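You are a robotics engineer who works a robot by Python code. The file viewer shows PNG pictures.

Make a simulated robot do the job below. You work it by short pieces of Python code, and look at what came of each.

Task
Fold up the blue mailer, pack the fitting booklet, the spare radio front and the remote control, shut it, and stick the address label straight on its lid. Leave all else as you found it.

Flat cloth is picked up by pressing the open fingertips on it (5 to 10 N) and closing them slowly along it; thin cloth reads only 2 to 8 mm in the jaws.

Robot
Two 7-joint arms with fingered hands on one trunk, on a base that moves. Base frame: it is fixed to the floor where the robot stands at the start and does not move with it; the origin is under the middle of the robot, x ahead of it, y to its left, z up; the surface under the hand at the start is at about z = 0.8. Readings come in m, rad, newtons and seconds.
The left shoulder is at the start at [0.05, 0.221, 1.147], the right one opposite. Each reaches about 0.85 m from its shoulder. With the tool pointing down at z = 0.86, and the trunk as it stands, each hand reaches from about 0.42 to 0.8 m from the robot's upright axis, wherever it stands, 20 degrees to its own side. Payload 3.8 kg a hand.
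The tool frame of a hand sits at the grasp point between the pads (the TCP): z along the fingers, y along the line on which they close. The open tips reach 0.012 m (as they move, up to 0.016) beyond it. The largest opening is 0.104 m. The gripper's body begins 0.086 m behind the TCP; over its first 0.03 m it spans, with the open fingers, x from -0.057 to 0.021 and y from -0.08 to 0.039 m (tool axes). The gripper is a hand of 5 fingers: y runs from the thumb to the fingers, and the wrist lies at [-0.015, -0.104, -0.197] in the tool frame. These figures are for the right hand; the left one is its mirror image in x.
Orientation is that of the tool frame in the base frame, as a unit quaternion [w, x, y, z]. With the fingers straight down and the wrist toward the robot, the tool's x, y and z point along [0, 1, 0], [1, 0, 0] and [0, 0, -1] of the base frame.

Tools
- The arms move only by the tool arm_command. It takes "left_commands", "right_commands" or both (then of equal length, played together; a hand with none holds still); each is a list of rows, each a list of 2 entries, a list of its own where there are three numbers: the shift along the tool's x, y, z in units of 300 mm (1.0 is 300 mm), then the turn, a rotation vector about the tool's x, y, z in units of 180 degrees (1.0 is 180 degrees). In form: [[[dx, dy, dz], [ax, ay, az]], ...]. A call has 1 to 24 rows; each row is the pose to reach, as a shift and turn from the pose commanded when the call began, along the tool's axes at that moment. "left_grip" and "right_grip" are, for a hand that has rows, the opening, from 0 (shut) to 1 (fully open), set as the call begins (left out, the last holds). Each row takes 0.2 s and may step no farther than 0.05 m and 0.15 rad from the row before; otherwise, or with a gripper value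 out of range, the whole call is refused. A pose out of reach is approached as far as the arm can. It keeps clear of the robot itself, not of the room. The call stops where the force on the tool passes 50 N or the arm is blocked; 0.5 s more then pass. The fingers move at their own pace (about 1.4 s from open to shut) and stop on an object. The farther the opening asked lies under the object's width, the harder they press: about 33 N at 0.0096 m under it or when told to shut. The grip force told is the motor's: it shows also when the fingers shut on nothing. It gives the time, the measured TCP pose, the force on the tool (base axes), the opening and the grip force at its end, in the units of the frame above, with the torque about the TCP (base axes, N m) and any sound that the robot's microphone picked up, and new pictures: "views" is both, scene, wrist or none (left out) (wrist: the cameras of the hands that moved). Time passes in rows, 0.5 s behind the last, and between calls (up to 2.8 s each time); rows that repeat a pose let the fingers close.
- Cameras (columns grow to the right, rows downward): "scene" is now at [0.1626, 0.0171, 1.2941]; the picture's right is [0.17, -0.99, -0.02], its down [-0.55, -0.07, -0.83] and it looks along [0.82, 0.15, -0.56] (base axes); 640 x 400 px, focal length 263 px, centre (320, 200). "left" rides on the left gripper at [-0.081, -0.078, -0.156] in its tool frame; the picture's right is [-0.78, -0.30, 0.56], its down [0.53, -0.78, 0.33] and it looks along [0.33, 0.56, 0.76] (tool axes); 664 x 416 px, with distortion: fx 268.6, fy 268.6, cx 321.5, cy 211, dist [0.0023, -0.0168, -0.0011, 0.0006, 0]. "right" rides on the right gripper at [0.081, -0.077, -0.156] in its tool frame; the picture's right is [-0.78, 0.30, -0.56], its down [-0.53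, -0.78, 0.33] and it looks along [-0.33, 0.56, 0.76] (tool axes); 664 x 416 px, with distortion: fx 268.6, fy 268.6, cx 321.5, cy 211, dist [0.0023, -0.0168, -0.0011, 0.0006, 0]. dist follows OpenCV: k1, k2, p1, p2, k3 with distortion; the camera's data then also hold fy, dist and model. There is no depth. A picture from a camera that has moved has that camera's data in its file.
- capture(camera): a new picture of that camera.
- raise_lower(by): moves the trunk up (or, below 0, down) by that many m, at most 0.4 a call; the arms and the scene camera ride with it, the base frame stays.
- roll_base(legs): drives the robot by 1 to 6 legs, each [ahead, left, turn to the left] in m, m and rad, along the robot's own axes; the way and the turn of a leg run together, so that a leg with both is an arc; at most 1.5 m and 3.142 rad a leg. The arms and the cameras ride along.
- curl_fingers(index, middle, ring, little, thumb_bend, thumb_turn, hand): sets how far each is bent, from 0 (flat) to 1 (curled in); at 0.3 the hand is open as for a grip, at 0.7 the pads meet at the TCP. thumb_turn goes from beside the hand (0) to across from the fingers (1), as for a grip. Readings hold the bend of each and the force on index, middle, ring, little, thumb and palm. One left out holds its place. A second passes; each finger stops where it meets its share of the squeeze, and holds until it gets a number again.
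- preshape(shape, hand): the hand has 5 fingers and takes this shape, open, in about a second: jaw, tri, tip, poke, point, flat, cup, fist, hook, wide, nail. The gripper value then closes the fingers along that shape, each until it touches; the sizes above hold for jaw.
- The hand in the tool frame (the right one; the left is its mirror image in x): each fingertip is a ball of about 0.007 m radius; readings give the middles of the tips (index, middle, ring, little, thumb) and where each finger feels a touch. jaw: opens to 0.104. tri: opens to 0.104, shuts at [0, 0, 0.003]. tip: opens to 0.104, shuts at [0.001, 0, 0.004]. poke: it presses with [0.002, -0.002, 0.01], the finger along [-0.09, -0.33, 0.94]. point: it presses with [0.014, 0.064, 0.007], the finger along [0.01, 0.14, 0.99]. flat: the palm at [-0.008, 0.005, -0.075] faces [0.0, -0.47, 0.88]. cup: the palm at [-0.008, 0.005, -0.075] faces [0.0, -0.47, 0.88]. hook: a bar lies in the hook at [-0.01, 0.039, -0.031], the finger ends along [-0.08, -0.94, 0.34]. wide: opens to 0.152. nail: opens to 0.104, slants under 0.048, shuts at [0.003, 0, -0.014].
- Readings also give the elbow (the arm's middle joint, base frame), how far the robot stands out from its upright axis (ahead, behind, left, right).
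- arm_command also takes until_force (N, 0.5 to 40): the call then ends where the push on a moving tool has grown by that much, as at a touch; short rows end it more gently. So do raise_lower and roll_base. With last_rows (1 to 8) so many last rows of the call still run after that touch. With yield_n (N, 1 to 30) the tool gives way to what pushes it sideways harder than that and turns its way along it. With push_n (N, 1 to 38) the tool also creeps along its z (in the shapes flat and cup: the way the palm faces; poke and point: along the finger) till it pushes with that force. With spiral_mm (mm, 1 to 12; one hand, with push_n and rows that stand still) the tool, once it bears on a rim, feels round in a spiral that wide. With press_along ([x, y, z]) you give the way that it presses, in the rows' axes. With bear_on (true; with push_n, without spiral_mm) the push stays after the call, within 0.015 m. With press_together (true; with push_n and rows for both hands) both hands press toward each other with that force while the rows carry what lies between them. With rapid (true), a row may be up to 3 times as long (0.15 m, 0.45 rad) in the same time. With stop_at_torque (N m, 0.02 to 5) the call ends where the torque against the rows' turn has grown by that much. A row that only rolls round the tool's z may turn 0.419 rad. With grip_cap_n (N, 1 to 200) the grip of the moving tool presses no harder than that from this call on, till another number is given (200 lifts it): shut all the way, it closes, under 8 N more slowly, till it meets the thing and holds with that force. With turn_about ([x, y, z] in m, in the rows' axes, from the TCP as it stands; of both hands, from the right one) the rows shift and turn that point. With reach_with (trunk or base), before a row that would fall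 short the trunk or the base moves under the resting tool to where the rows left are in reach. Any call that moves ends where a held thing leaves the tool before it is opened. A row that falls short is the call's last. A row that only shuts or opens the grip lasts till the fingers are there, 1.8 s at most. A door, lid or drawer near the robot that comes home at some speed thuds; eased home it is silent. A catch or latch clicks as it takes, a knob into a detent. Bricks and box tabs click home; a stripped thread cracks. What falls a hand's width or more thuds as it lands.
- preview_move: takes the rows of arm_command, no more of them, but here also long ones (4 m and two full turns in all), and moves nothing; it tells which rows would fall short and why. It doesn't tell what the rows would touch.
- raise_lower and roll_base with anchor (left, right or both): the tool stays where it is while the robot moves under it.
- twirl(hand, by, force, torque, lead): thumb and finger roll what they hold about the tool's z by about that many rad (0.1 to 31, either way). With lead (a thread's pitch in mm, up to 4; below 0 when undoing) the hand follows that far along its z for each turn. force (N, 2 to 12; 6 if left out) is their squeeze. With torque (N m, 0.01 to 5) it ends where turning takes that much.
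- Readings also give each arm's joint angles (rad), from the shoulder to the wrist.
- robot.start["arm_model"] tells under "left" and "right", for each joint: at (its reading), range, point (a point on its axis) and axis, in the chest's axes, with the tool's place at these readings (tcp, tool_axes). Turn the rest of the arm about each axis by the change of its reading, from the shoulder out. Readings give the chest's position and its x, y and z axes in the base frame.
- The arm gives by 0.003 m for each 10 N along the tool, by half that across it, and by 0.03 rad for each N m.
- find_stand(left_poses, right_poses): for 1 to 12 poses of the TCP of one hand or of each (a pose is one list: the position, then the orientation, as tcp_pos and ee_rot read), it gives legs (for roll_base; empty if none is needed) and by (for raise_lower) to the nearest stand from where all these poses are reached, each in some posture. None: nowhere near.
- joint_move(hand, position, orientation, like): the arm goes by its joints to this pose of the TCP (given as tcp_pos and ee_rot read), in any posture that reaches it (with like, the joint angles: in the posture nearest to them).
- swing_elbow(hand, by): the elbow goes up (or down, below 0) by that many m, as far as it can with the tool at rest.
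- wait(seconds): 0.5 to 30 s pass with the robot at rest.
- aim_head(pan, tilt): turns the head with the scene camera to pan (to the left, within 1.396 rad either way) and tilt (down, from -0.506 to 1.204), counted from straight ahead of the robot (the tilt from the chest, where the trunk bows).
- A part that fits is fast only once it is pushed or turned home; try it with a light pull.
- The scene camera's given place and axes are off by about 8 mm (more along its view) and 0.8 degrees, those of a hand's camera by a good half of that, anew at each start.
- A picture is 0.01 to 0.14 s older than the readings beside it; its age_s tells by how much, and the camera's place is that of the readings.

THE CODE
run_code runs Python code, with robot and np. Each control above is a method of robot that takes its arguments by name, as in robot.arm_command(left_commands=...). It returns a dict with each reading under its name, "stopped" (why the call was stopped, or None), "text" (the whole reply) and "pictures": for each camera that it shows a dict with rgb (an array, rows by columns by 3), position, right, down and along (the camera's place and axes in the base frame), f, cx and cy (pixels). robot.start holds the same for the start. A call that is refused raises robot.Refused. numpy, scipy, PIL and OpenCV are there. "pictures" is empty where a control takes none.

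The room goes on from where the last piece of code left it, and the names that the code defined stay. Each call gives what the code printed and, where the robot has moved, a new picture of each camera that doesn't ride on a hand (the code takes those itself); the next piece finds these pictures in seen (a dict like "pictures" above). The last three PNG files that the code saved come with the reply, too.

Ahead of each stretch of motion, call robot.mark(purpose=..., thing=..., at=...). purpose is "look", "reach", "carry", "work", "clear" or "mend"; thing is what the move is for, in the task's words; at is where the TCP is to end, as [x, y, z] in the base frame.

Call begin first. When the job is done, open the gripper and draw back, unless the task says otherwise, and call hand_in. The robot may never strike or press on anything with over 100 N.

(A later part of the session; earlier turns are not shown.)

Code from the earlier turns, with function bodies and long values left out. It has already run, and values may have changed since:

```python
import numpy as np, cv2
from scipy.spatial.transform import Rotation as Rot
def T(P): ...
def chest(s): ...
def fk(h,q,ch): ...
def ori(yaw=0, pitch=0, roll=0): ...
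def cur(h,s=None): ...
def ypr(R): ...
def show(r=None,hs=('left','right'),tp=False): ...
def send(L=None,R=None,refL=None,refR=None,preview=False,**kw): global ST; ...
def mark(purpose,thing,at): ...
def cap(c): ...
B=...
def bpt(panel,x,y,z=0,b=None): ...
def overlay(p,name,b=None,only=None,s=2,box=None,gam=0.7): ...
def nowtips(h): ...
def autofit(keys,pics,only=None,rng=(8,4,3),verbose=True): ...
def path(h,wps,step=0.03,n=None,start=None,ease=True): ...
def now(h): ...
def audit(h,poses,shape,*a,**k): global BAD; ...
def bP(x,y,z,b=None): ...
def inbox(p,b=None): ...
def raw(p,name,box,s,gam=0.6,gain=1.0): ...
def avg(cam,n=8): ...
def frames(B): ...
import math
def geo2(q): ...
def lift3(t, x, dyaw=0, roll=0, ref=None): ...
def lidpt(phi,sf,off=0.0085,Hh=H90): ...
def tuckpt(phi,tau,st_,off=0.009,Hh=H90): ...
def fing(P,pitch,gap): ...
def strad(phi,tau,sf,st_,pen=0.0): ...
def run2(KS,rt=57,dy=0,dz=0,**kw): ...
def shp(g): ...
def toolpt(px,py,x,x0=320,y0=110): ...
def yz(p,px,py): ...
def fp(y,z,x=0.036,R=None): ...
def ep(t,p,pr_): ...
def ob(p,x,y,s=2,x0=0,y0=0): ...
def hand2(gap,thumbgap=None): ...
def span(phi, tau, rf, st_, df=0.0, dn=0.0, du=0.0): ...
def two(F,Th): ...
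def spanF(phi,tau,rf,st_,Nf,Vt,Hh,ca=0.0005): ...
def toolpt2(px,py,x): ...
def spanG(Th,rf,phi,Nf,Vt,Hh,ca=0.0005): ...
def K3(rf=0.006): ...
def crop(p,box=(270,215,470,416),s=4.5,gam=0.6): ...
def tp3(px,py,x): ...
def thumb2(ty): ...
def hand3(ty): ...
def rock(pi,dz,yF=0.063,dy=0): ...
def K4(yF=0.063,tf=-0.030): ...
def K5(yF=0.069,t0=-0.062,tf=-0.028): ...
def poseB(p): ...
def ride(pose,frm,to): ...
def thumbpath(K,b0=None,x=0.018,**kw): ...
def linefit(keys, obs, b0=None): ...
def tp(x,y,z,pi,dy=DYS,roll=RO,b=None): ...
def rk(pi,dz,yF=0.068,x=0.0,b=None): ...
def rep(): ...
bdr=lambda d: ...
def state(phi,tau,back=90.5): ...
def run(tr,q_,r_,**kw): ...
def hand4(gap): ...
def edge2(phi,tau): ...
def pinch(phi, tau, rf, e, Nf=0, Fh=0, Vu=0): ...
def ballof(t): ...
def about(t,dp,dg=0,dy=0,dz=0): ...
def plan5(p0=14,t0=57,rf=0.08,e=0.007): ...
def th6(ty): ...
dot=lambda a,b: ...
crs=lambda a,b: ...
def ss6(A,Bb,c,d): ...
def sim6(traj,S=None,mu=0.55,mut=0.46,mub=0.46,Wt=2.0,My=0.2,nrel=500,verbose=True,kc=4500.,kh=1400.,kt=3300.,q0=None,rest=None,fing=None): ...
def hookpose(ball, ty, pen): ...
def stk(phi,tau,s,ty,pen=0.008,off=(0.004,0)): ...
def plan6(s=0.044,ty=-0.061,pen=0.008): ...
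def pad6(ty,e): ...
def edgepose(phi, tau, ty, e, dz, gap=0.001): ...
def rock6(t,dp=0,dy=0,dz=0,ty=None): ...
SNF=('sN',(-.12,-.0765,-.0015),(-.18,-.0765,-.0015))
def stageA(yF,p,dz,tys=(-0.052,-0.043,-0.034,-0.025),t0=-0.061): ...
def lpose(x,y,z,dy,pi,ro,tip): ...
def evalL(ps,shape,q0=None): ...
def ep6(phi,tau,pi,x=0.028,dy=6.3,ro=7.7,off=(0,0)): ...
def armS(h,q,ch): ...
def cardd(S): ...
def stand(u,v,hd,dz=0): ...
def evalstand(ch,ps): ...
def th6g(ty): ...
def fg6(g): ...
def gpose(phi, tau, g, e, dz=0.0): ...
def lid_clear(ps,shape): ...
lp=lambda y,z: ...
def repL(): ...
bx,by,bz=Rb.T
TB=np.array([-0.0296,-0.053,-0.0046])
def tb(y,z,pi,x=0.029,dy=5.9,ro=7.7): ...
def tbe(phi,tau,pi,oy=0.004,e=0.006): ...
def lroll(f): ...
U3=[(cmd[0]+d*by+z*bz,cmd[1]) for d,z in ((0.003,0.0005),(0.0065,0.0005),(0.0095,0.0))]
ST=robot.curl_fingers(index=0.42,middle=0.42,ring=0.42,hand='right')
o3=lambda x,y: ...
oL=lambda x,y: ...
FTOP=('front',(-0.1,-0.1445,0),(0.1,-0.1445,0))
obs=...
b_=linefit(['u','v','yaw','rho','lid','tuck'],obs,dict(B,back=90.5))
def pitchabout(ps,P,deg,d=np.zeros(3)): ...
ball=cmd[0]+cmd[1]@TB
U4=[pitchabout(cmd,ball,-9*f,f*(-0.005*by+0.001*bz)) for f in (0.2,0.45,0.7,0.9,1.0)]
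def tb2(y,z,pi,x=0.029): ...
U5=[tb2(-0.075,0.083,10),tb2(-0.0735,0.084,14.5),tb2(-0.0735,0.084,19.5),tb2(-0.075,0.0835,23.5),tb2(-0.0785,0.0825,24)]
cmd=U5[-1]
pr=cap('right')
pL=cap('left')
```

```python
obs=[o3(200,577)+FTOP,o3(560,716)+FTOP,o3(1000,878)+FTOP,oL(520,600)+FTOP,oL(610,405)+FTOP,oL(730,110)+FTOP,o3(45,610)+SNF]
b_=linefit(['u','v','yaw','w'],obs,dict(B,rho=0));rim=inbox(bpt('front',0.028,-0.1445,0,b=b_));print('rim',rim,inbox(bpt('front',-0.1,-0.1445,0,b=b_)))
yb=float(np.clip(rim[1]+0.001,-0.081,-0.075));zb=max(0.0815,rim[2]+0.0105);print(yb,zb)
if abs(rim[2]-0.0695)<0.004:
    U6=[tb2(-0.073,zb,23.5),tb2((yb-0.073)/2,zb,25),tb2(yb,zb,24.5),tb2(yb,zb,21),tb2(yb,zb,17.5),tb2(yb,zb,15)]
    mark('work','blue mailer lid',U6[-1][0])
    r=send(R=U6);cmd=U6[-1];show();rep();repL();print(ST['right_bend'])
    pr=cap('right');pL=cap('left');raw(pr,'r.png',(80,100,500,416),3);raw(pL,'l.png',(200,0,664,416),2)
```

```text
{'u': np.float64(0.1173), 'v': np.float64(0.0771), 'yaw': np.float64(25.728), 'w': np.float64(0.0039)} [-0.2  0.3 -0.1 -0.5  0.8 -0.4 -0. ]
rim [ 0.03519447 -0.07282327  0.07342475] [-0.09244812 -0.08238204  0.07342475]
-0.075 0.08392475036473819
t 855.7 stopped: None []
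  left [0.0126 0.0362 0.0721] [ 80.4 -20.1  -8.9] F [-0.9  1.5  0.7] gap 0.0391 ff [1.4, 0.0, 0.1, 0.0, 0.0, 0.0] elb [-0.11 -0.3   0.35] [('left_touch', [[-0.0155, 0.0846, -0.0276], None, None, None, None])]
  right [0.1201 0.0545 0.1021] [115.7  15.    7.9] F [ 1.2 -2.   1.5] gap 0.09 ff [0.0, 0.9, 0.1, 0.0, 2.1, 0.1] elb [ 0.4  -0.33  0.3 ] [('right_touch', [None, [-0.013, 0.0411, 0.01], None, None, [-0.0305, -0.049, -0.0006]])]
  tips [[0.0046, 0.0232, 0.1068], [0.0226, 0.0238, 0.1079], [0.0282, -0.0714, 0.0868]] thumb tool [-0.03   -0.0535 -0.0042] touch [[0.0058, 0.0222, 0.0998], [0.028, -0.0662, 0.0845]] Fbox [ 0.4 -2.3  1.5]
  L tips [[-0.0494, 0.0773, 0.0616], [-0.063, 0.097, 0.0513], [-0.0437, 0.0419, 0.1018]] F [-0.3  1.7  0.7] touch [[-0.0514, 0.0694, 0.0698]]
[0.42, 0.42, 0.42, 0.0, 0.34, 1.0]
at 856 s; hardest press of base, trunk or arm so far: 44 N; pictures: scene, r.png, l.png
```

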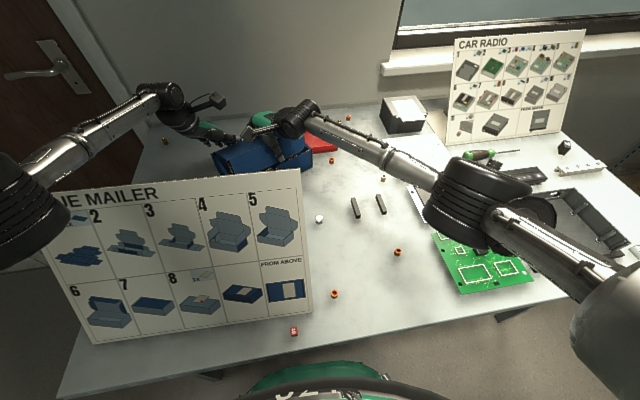

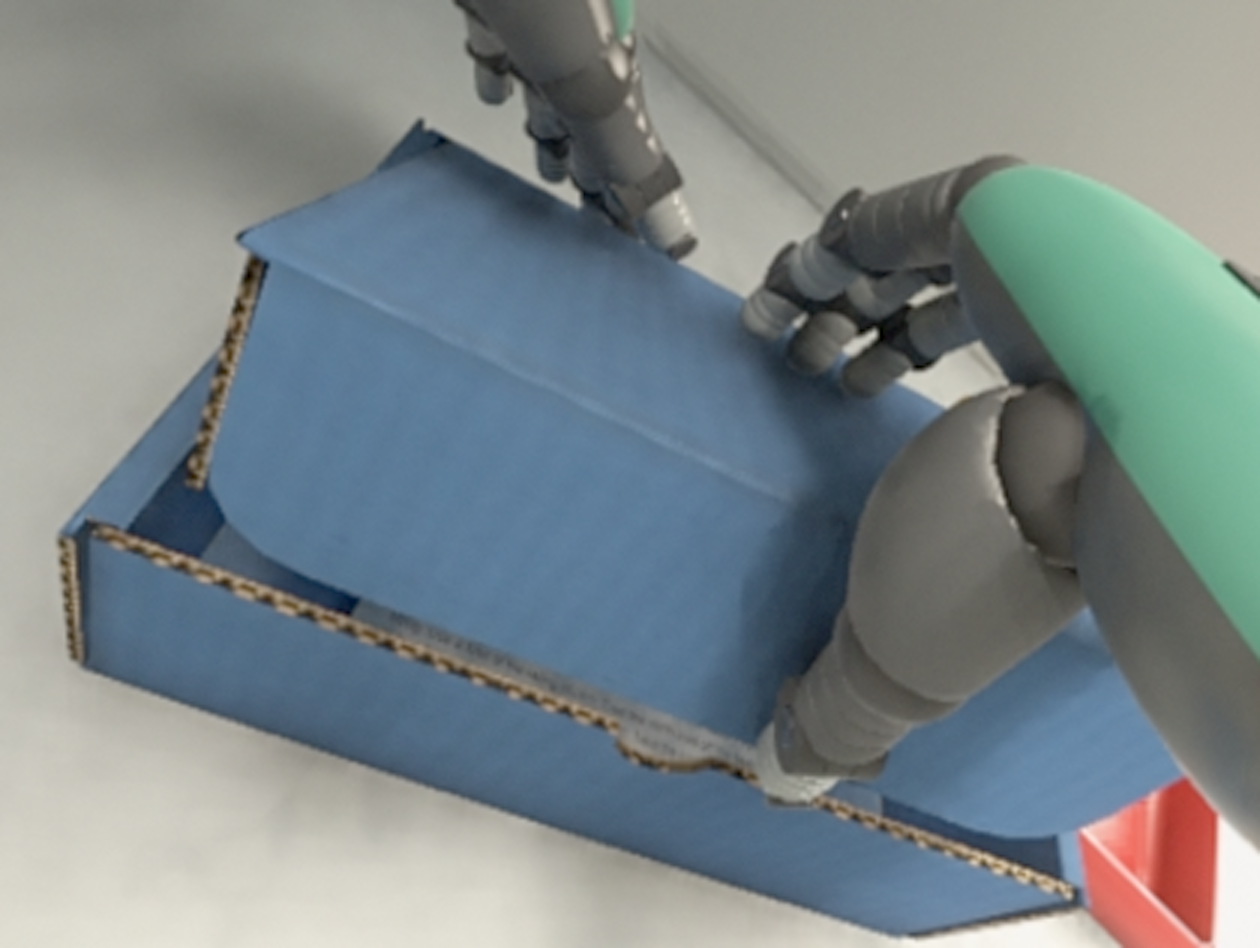

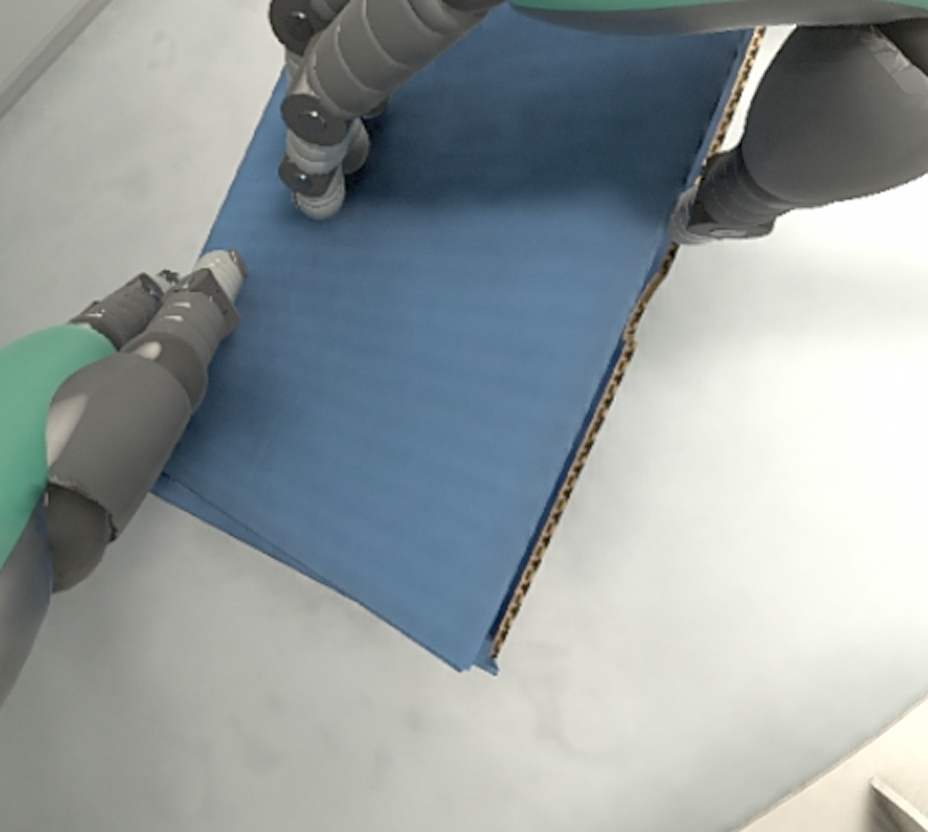

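```python
U7=[(cmd[0]-0.001*by-0.0025*bz,cmd[1]),(cmd[0]-0.002*by-0.005*bz,cmd[1])]
r=send(R=U7,refR=cmd);cmd=U7[-1];show(hs=('right',));rep()
ST=robot.curl_fingers(index=0.5,middle=0.5,ring=0.5,hand='right');show(hs=('right',));rep();repL();print(ST['right_bend'])
pr=cap('right');pL=cap('left');raw(pr,'r.png',(80,100,500,416),3);raw(pL,'l.png',(200,0,664,416),2)
```

```text
t 856.4 stopped: None []
  right [0.122  0.0524 0.0972] [116.   15.1   7.8] F [ 0.8 -2.2  2.6] gap 0.0898 ff [0.0, 3.3, 0.0, 0.0, 1.8, 0.1] elb [ 0.41 -0.34  0.3 ] [('right_touch', [None, [-0.0164, 0.0434, 0.0111], None, None, [-0.0303, -0.0482, -0.0009]])]
  tips [[0.0064, 0.0205, 0.1022], [0.0233, 0.0212, 0.1031], [0.0294, -0.0761, 0.0818]] thumb tool [-0.0299 -0.0556 -0.0047] touch [[0.0096, 0.0223, 0.0941], [0.0289, -0.068, 0.08]] Fbox [ 0.  -2.3  2.6]
t 857.3 stopped: None []
  right [0.1221 0.0528 0.0974] [115.8  15.2   7.8] F [ 1.  -0.5  2. ] gap 0.0798 ff [0.1, 4.2, 0.4, 0.0, 2.6, 0.0] elb [ 0.41 -0.34  0.3 ] [('right_mean force', [0.12, -0.31, 2.67]), ('right_touch', [None, [-0.0148, 0.037, 0.0131], [-0.0322, 0.0342, 0.0087], None, [-0.0302, -0.0482, -0.002]])]
  tips [[0.0056, 0.0148, 0.0985], [0.0233, 0.0127, 0.101], [0.0293, -0.0735, 0.0818]] thumb tool [-0.0299 -0.0534 -0.004 ] touch [[0.0084, 0.0168, 0.091], [0.0263, 0.0144, 0.0921], [0.0291, -0.068, 0.0812]] Fbox [ 0.8 -0.8  2. ]
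  L tips [[-0.0495, 0.0771, 0.0615], [-0.0631, 0.0968, 0.0512], [-0.0438, 0.0416, 0.1017]] F [0.1 1.5 0.4] touch [[-0.0525, 0.0689, 0.0702]]
[0.5, 0.47, 0.5, 0.0, 0.34, 1.0]
at 857 s; hardest press of base, trunk or arm so far: 44 N; pictures: scene, r.png, l.png
```

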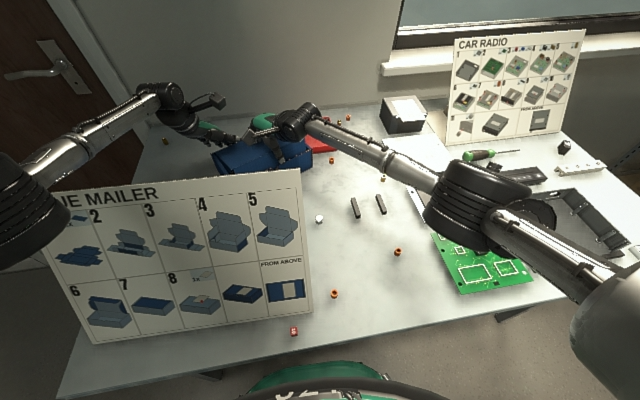

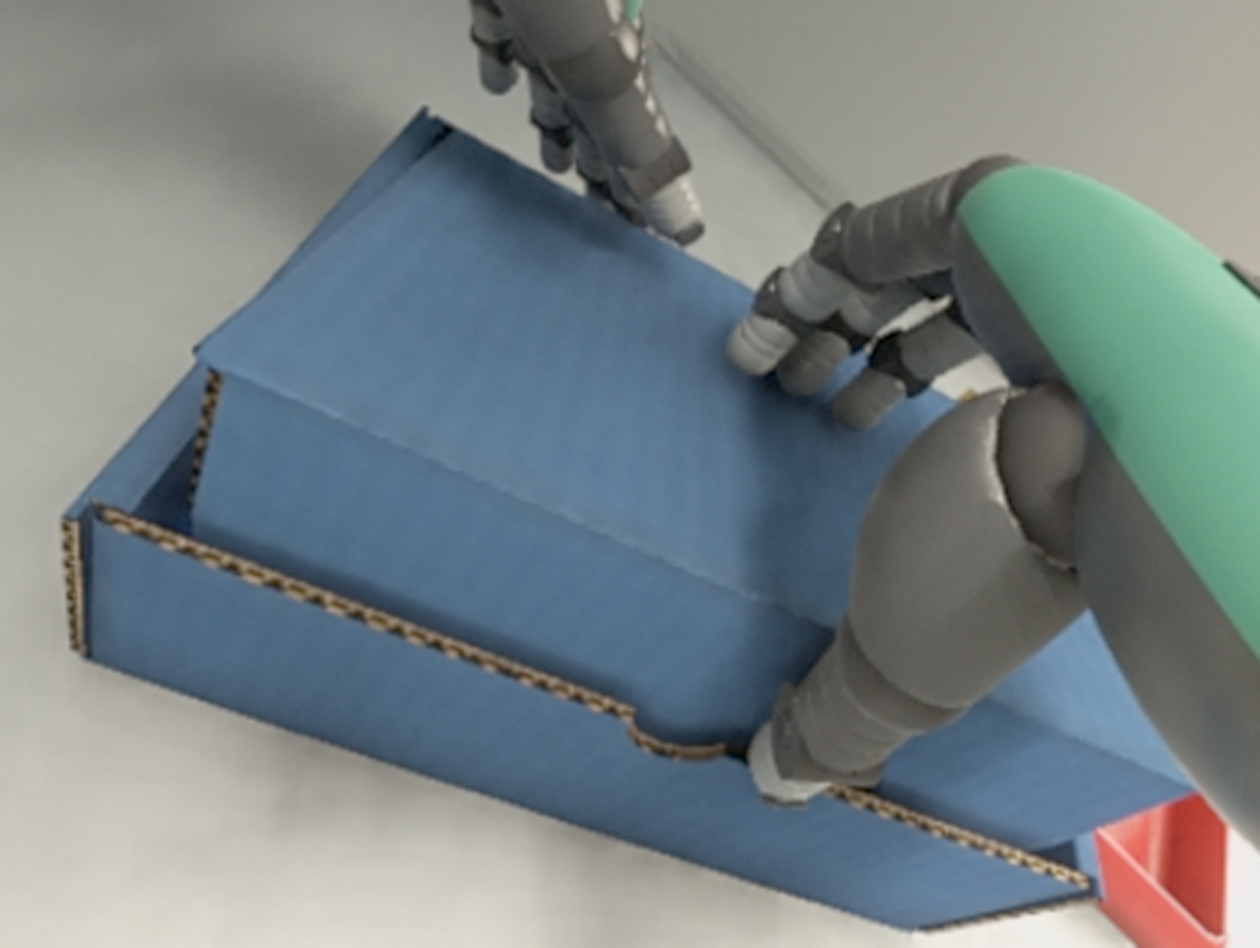

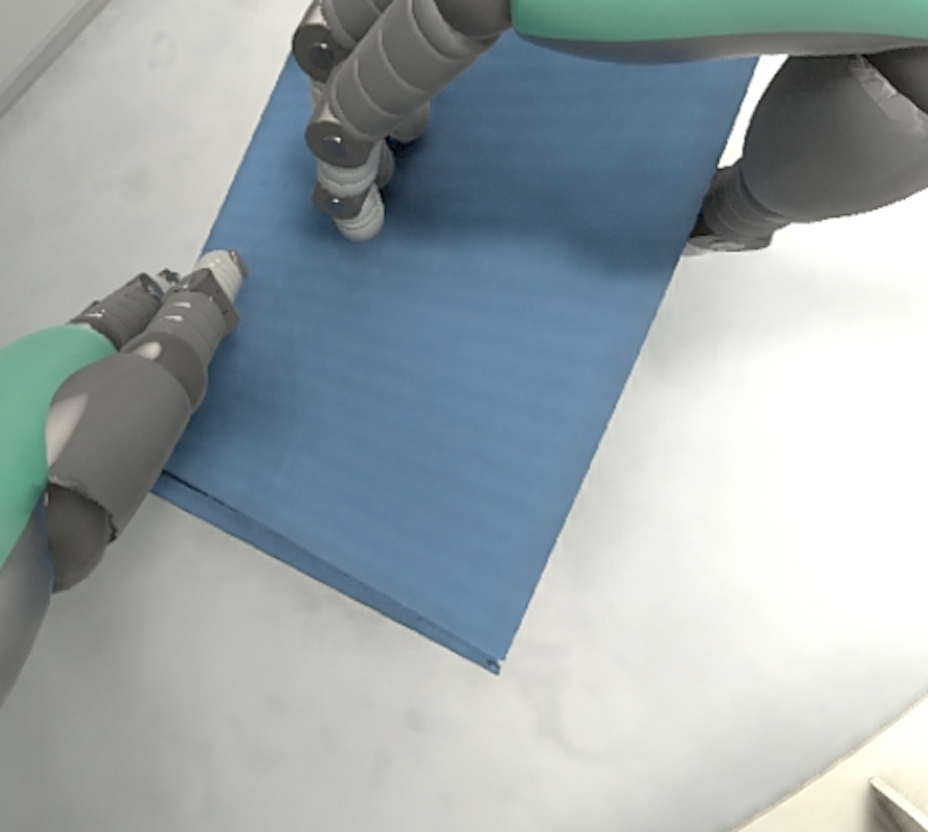

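```python
B.update(u=b_['u'],v=b_['v']-0.001,yaw=b_['yaw'],w=0,rho=0,back=90.5,lid=71,tuck=100);Rb=frames(B)['base'][:3,:3]; bx,by,bz=Rb.T;rep()
FM5=np.array([-0.011,0.033,0.004]);print(nowtips('right'))
def fpp(x,y,z,pi,ro=4,dy=0):
    R=ori(B['yaw']+90+dy,pi,ro);return (bP(x,y,z)-R@FM5,R)
U8=[fpp(0.002,0.010,0.104,14,7.5),fpp(0.002,-0.005,0.113,11,7),fpp(0.002,-0.026,0.120,7,6),fpp(0.002,-0.040,0.119,4,5),fpp(0.002,-0.044,0.110,2),fpp(0.002,-0.047,0.098,2),fpp(0.002,-0.049,0.087,2),fpp(0.002,-0.050,0.078,2),fpp(0.002,-0.050,0.073,2)]
print([inbox(p[0]+p[1]@TB).round(3).tolist() for p in U8])
S,q2=audit('right',U8,nowtips('right'),bs=[dict(B,lid=l) for l in (71,71,71,71,74,79,84,88,89)],other=now('left'));assert not BAD
mark('work','blue mailer lid',U8[-1][0])
r=send(R=U8,refR=cmd);cmd=U8[-1];show(hs=('right',));rep();repL();print([l for l in r['text'].split('\n') if 'ound' in l or 'click' in l])
B.update(lid=88,tuck=90)
pr=cap('right');pL=cap('left');raw(pr,'r.png',(80,40,560,380),2.7);raw(pL,'l.png',(200,0,664,416),2)
```

```text
tips [[0.0055, 0.0143, 0.0985], [0.023, 0.0108, 0.101], [0.0225, -0.0756, 0.0818]] thumb tool [-0.0299 -0.0534 -0.004 ] touch [[0.0084, 0.0161, 0.091], [0.0261, 0.0123, 0.0921], [0.0228, -0.07, 0.0812]] Fbox [ 0.7 -0.8  2. ]
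[[ 0.0057  0.0328  0.004 ]
 [-0.0109  0.0371  0.0058]
 [-0.0279  0.035   0.0003]
 [-0.0461  0.0773 -0.0371]
 [-0.0299 -0.0534 -0.004 ]]
[[0.019, -0.076, 0.089], [0.019, -0.091, 0.103], [0.02, -0.112, 0.116], [0.021, -0.126, 0.12], [0.021, -0.13, 0.114], [0.021, -0.133, 0.102], [0.021, -0.135, 0.091], [0.021, -0.136, 0.082], [0.021, -0.136, 0.077]]
right err 0.000 {'front': (0.009, 'thumbtip', 0), 'lid': (-0.007, 'f1tip', 8), 'tuck': (-0.001, 'thumbtip', 0), 'card': (0.044, 'wrist', 6), 'other': (0.029, 'f0tip', 'thumbtip', 0)} min|j6| 0.61 limit j2 0.50 q [ 1.1   0.19 -1.23  1.1   0.81 -0.86  0.43]
t 858.4 stopped: stopped in row 4 (right hand): the held thing left the tool; the commanded pose is now the measured one []
  right [0.1262 0.039  0.1135] [116.   11.    6.8] F [ 0.4 -0.1  0.1] gap 0.0757 ff [0.0, 0.0, 0.0, 0.0, 0.0, 0.0] elb [ 0.42 -0.34  0.31] []
  tips [[0.0025, -0.0094, 0.1117], [0.0203, -0.0048, 0.1153], [0.0205, -0.0868, 0.1019]] thumb tool [-0.0294 -0.05   -0.0029] touch None Fbox [ 0.3 -0.3  0.1]
  L tips [[-0.0453, 0.0804, 0.0615], [-0.0583, 0.1011, 0.0512], [-0.0433, 0.0448, 0.1018]] F [-0.5 -0.2  0.6] touch []
[]
at 859 s; hardest press of base, trunk or arm so far: 44 N; pictures: scene, r.png, l.png
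```

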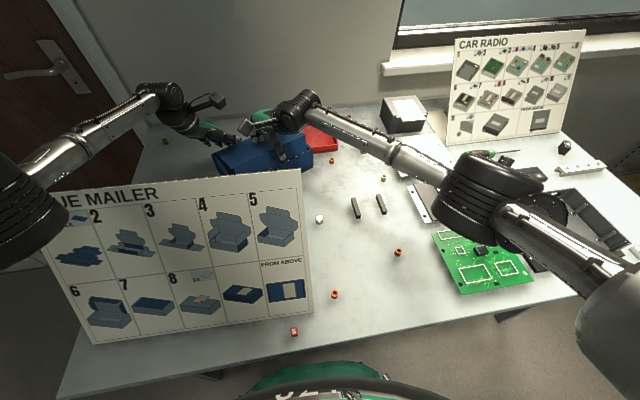

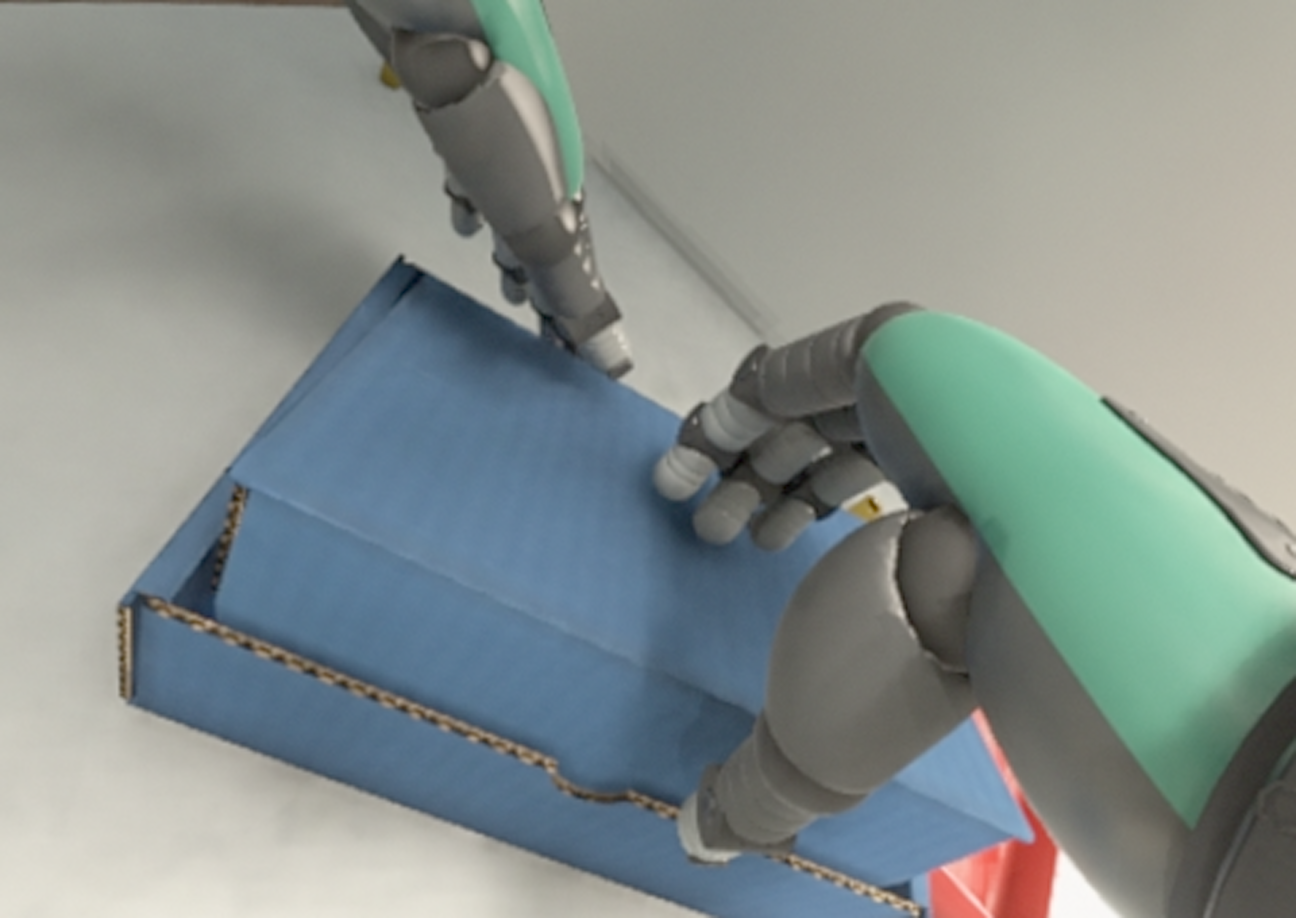

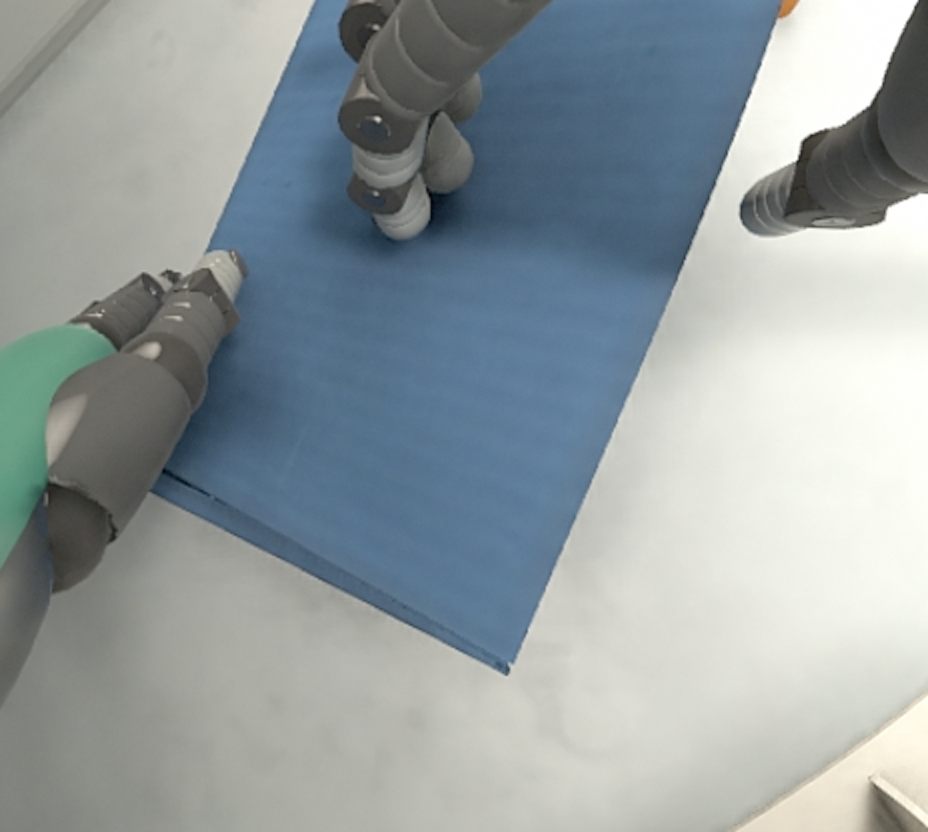

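```python
B.update(lid=71,tuck=100);FM5=nowtips('right')[1];print(FM5)
U8=[fpp(0.002,-0.022,0.118,8,5.5),fpp(0.002,-0.036,0.119,5,4),fpp(0.002,-0.043,0.111,3,3),fpp(0.002,-0.046,0.100,2,2),fpp(0.002,-0.048,0.090,2,2),fpp(0.002,-0.049,0.082,2,2),fpp(0.002,-0.049,0.076,2,2)]
r=send(R=U8);cmd=U8[-1];show(hs=('right',));rep();repL()
B.update(lid=88,tuck=90)
pr=cap('right');pL=cap('left');raw(pr,'r.png',(80,40,560,380),2.7);raw(pL,'l.png',(200,0,664,416),2)
```

```text
[-0.0107  0.0275  0.0043]
t 860.4 stopped: None []
  right [0.1424 0.0026 0.0807] [115.4   2.1   1.8] F [-0.6  0.4  1.2] gap 0.0757 ff [0.1, 1.2, 0.1, 0.0, 0.0, 0.0] elb [ 0.42 -0.34  0.3 ] [('right_touch', [None, [-0.0144, 0.0273, 0.0115], None, None, None])]
  tips [[0.0015, -0.0495, 0.0756], [0.0189, -0.0443, 0.0799], [0.0198, -0.1274, 0.0793]] thumb tool [-0.0294 -0.05   -0.0029] touch [[0.0049, -0.0495, 0.0683]] Fbox [-0.4  0.6  1.2]
  L tips [[-0.0455, 0.0793, 0.0623], [-0.0581, 0.1016, 0.0518], [-0.0434, 0.0451, 0.1023]] F [ 0.6 -0.2  0.2] touch []
at 860 s; hardest press of base, trunk or arm so far: 44 N; pictures: scene, r.png, l.png
```

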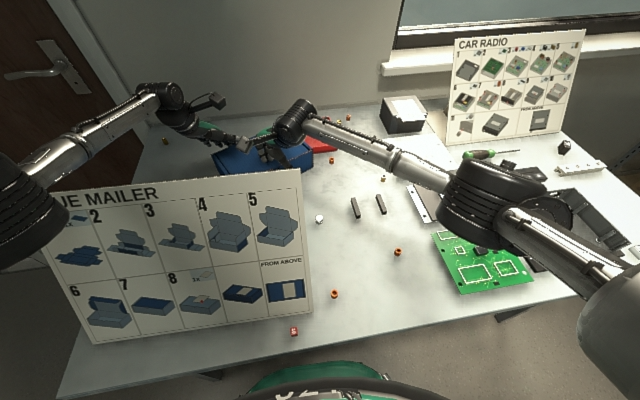

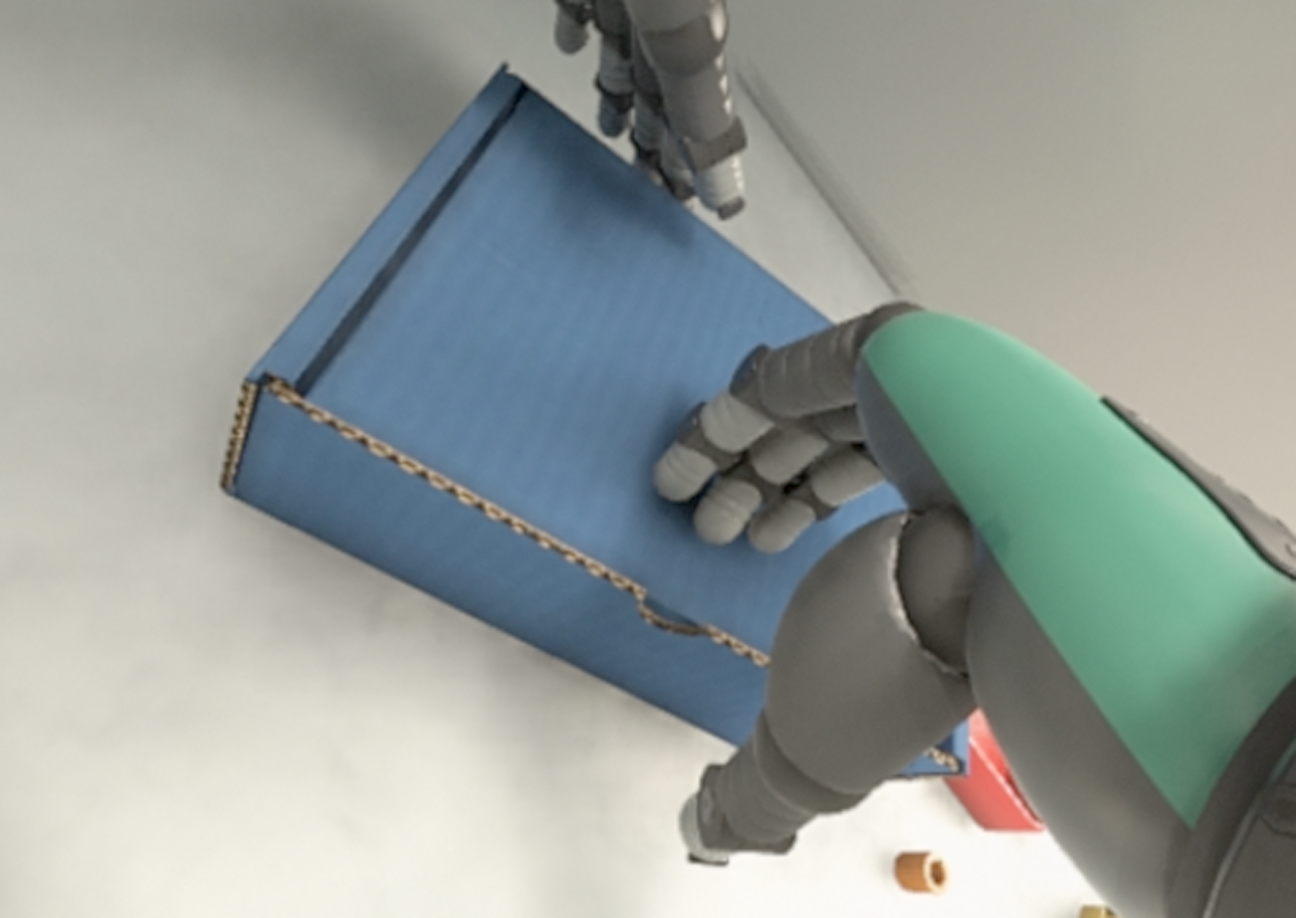

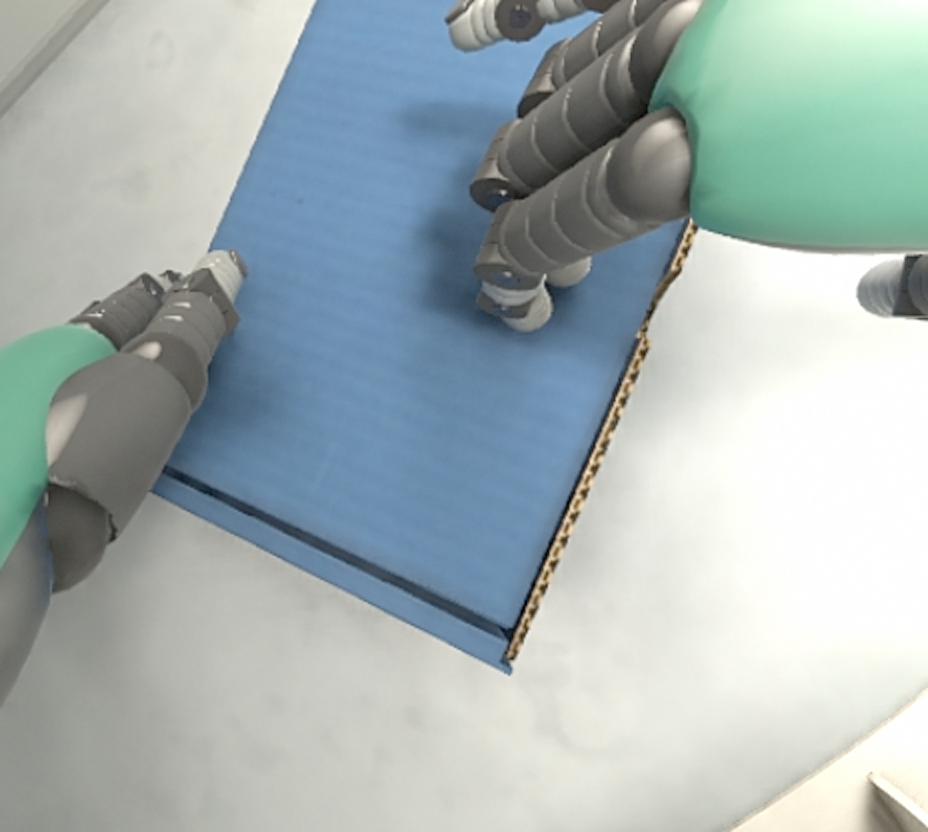

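```python
U9=[fpp(0.002,-0.049,z,2,2) for z in (0.073,0.070,0.067,0.064)]
r=send(R=U9,refR=cmd,until_force=5);show(hs=('right',));rep();print([l for l in r['text'].split('\n') if 'sound' in l.lower() or 'micro' in l.lower()])
CH=chest(ST);qL=np.array(ST['left_joint angles']);pl0,Rl0=cur('left')
WP=[(pl0+[0,0.002,0.05],Rl0),(np.array([-0.02,0.03,0.22]),ori(82,0,-3)),(np.array([-0.04,-0.02,0.34]),ori(85,35,0)),(np.array([-0.04,-0.07,0.41]),ori(86,58,0))]
PL_=path('left',WP,step=0.035);print(len(PL_))
S,q2=audit('left',PL_,nowtips('left'),bs=B,other=now('right'));print(BAD,T(fk('left',q2,CH)[2][3]).round(3))
```

```text
t 861.5 stopped: stopped in row 3 (right hand): the force on the tool changed by as much as was asked; the commanded pose now lies on the row's line, as far along as the tool got []
  right [0.142  0.0028 0.0805] [115.5   2.4   2.1] F [ 0.5 -0.1  1.5] gap 0.0759 ff [0.3, 0.7, 0.0, 0.1, 0.0, 0.1] elb [ 0.42 -0.34  0.3 ] [('right_touch', [[0.01, 0.036, 0.0118], [-0.0157, 0.0258, 0.0116], None, None, None])]
  tips [[0.0017, -0.0486, 0.077], [0.0186, -0.0439, 0.0798], [0.0197, -0.1269, 0.0787]] thumb tool [-0.0294 -0.05   -0.0029] touch [[-0.0198, -0.0402, 0.0691], [0.0059, -0.0505, 0.0679]] Fbox [ 0.4 -0.3  1.5]
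[]
15
left err 0.000 {'back': (0.007, 'f0tip', 0), 'lid': (0.007, 'f0tip', 0), 'card': (0.032, 'fore', 0)} min|j6| 0.90 limit j4 0.12 q [ 1.25  1.42 -1.23  2.39 -0.16 -0.95  1.61]
[] [-0.334 -0.489  0.422]
at 862 s; hardest press of base, trunk or arm so far: 44 N; pictures: scene
```

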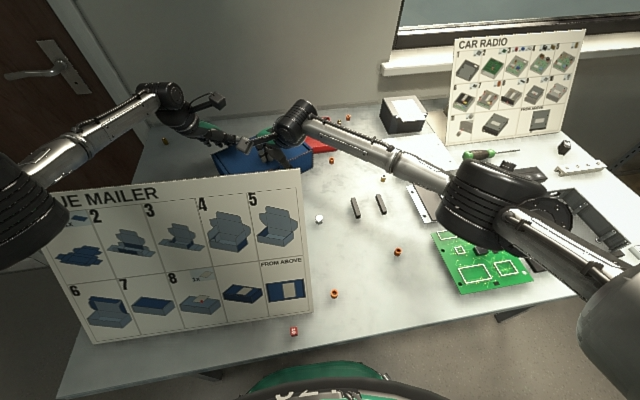

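```python
pL=avg('left',2);pr=avg('right',2)
WP=[(pl0+[0,0.002,0.05],Rl0),(np.array([-0.02,0.035,0.22]),ori(82,0,-3)),(np.array([-0.035,0.0,0.33]),ori(85,32,0)),(np.array([-0.035,-0.025,0.41]),ori(86,56,0))]
PL_=path('left',WP,step=0.035)
S,q2=audit('left',PL_,nowtips('left'),bs=B,other=now('right'));assert not BAD
mark('clear','blue mailer hinge',WP[-1][0])
r=send(L=PL_);show();rep()
autofit(['u','v','yaw'],[pL,pr],only=['front','sN','sF','back'],rng=(5,3,2));Rb=frames(B)['base'][:3,:3]; bx,by,bz=Rb.T
overlay(pr,'ro.png',only=['lid','front','sN','sF']);overlay(pL,'lo.png',only=['lid','front','sN','sF'])
ps=avg('scene',3);raw(ps,'s.png',(340,70,500,190),8)
```

```text
left err 0.000 {'back': (0.008, 'f0tip', 0), 'lid': (0.008, 'f0tip', 0), 'card': (0.032, 'fore', 0)} min|j6| 0.89 limit j4 0.29 q [ 1.28  1.28 -1.22  2.23 -0.07 -0.9   1.52]
t 865.0 stopped: None []
  left [-0.033  -0.0238  0.4099] [85.9 55.6  0.2] F [0.2 0.5 0.5] gap 0.0381 ff [0.0, 0.0, 0.0, 0.0, 0.0, 0.1] elb [-0.32 -0.45  0.41] []
  right [0.142  0.0025 0.0803] [115.4   2.3   1.9] F [-0.4  1.1  2.6] gap 0.0752 ff [0.0, 3.2, 0.0, 0.0, 0.0, 0.1] elb [ 0.42 -0.34  0.3 ] [('right_touch', [None, [-0.0151, 0.0269, 0.0105], None, None, None])]
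  tips [[0.0016, -0.0489, 0.0768], [0.0185, -0.0443, 0.0796], [0.0194, -0.1273, 0.0787]] thumb tool [-0.0294 -0.05   -0.0029] touch [[0.0052, -0.0498, 0.0689]] Fbox [0.1 1.2 2.6]
{'u': 0.116, 'v': 0.0745, 'yaw': 26.1} n [28, 52] med 0.33
at 865 s; hardest press of base, trunk or arm so far: 44 N; pictures: scene, ro.png, lo.png, s.png
```

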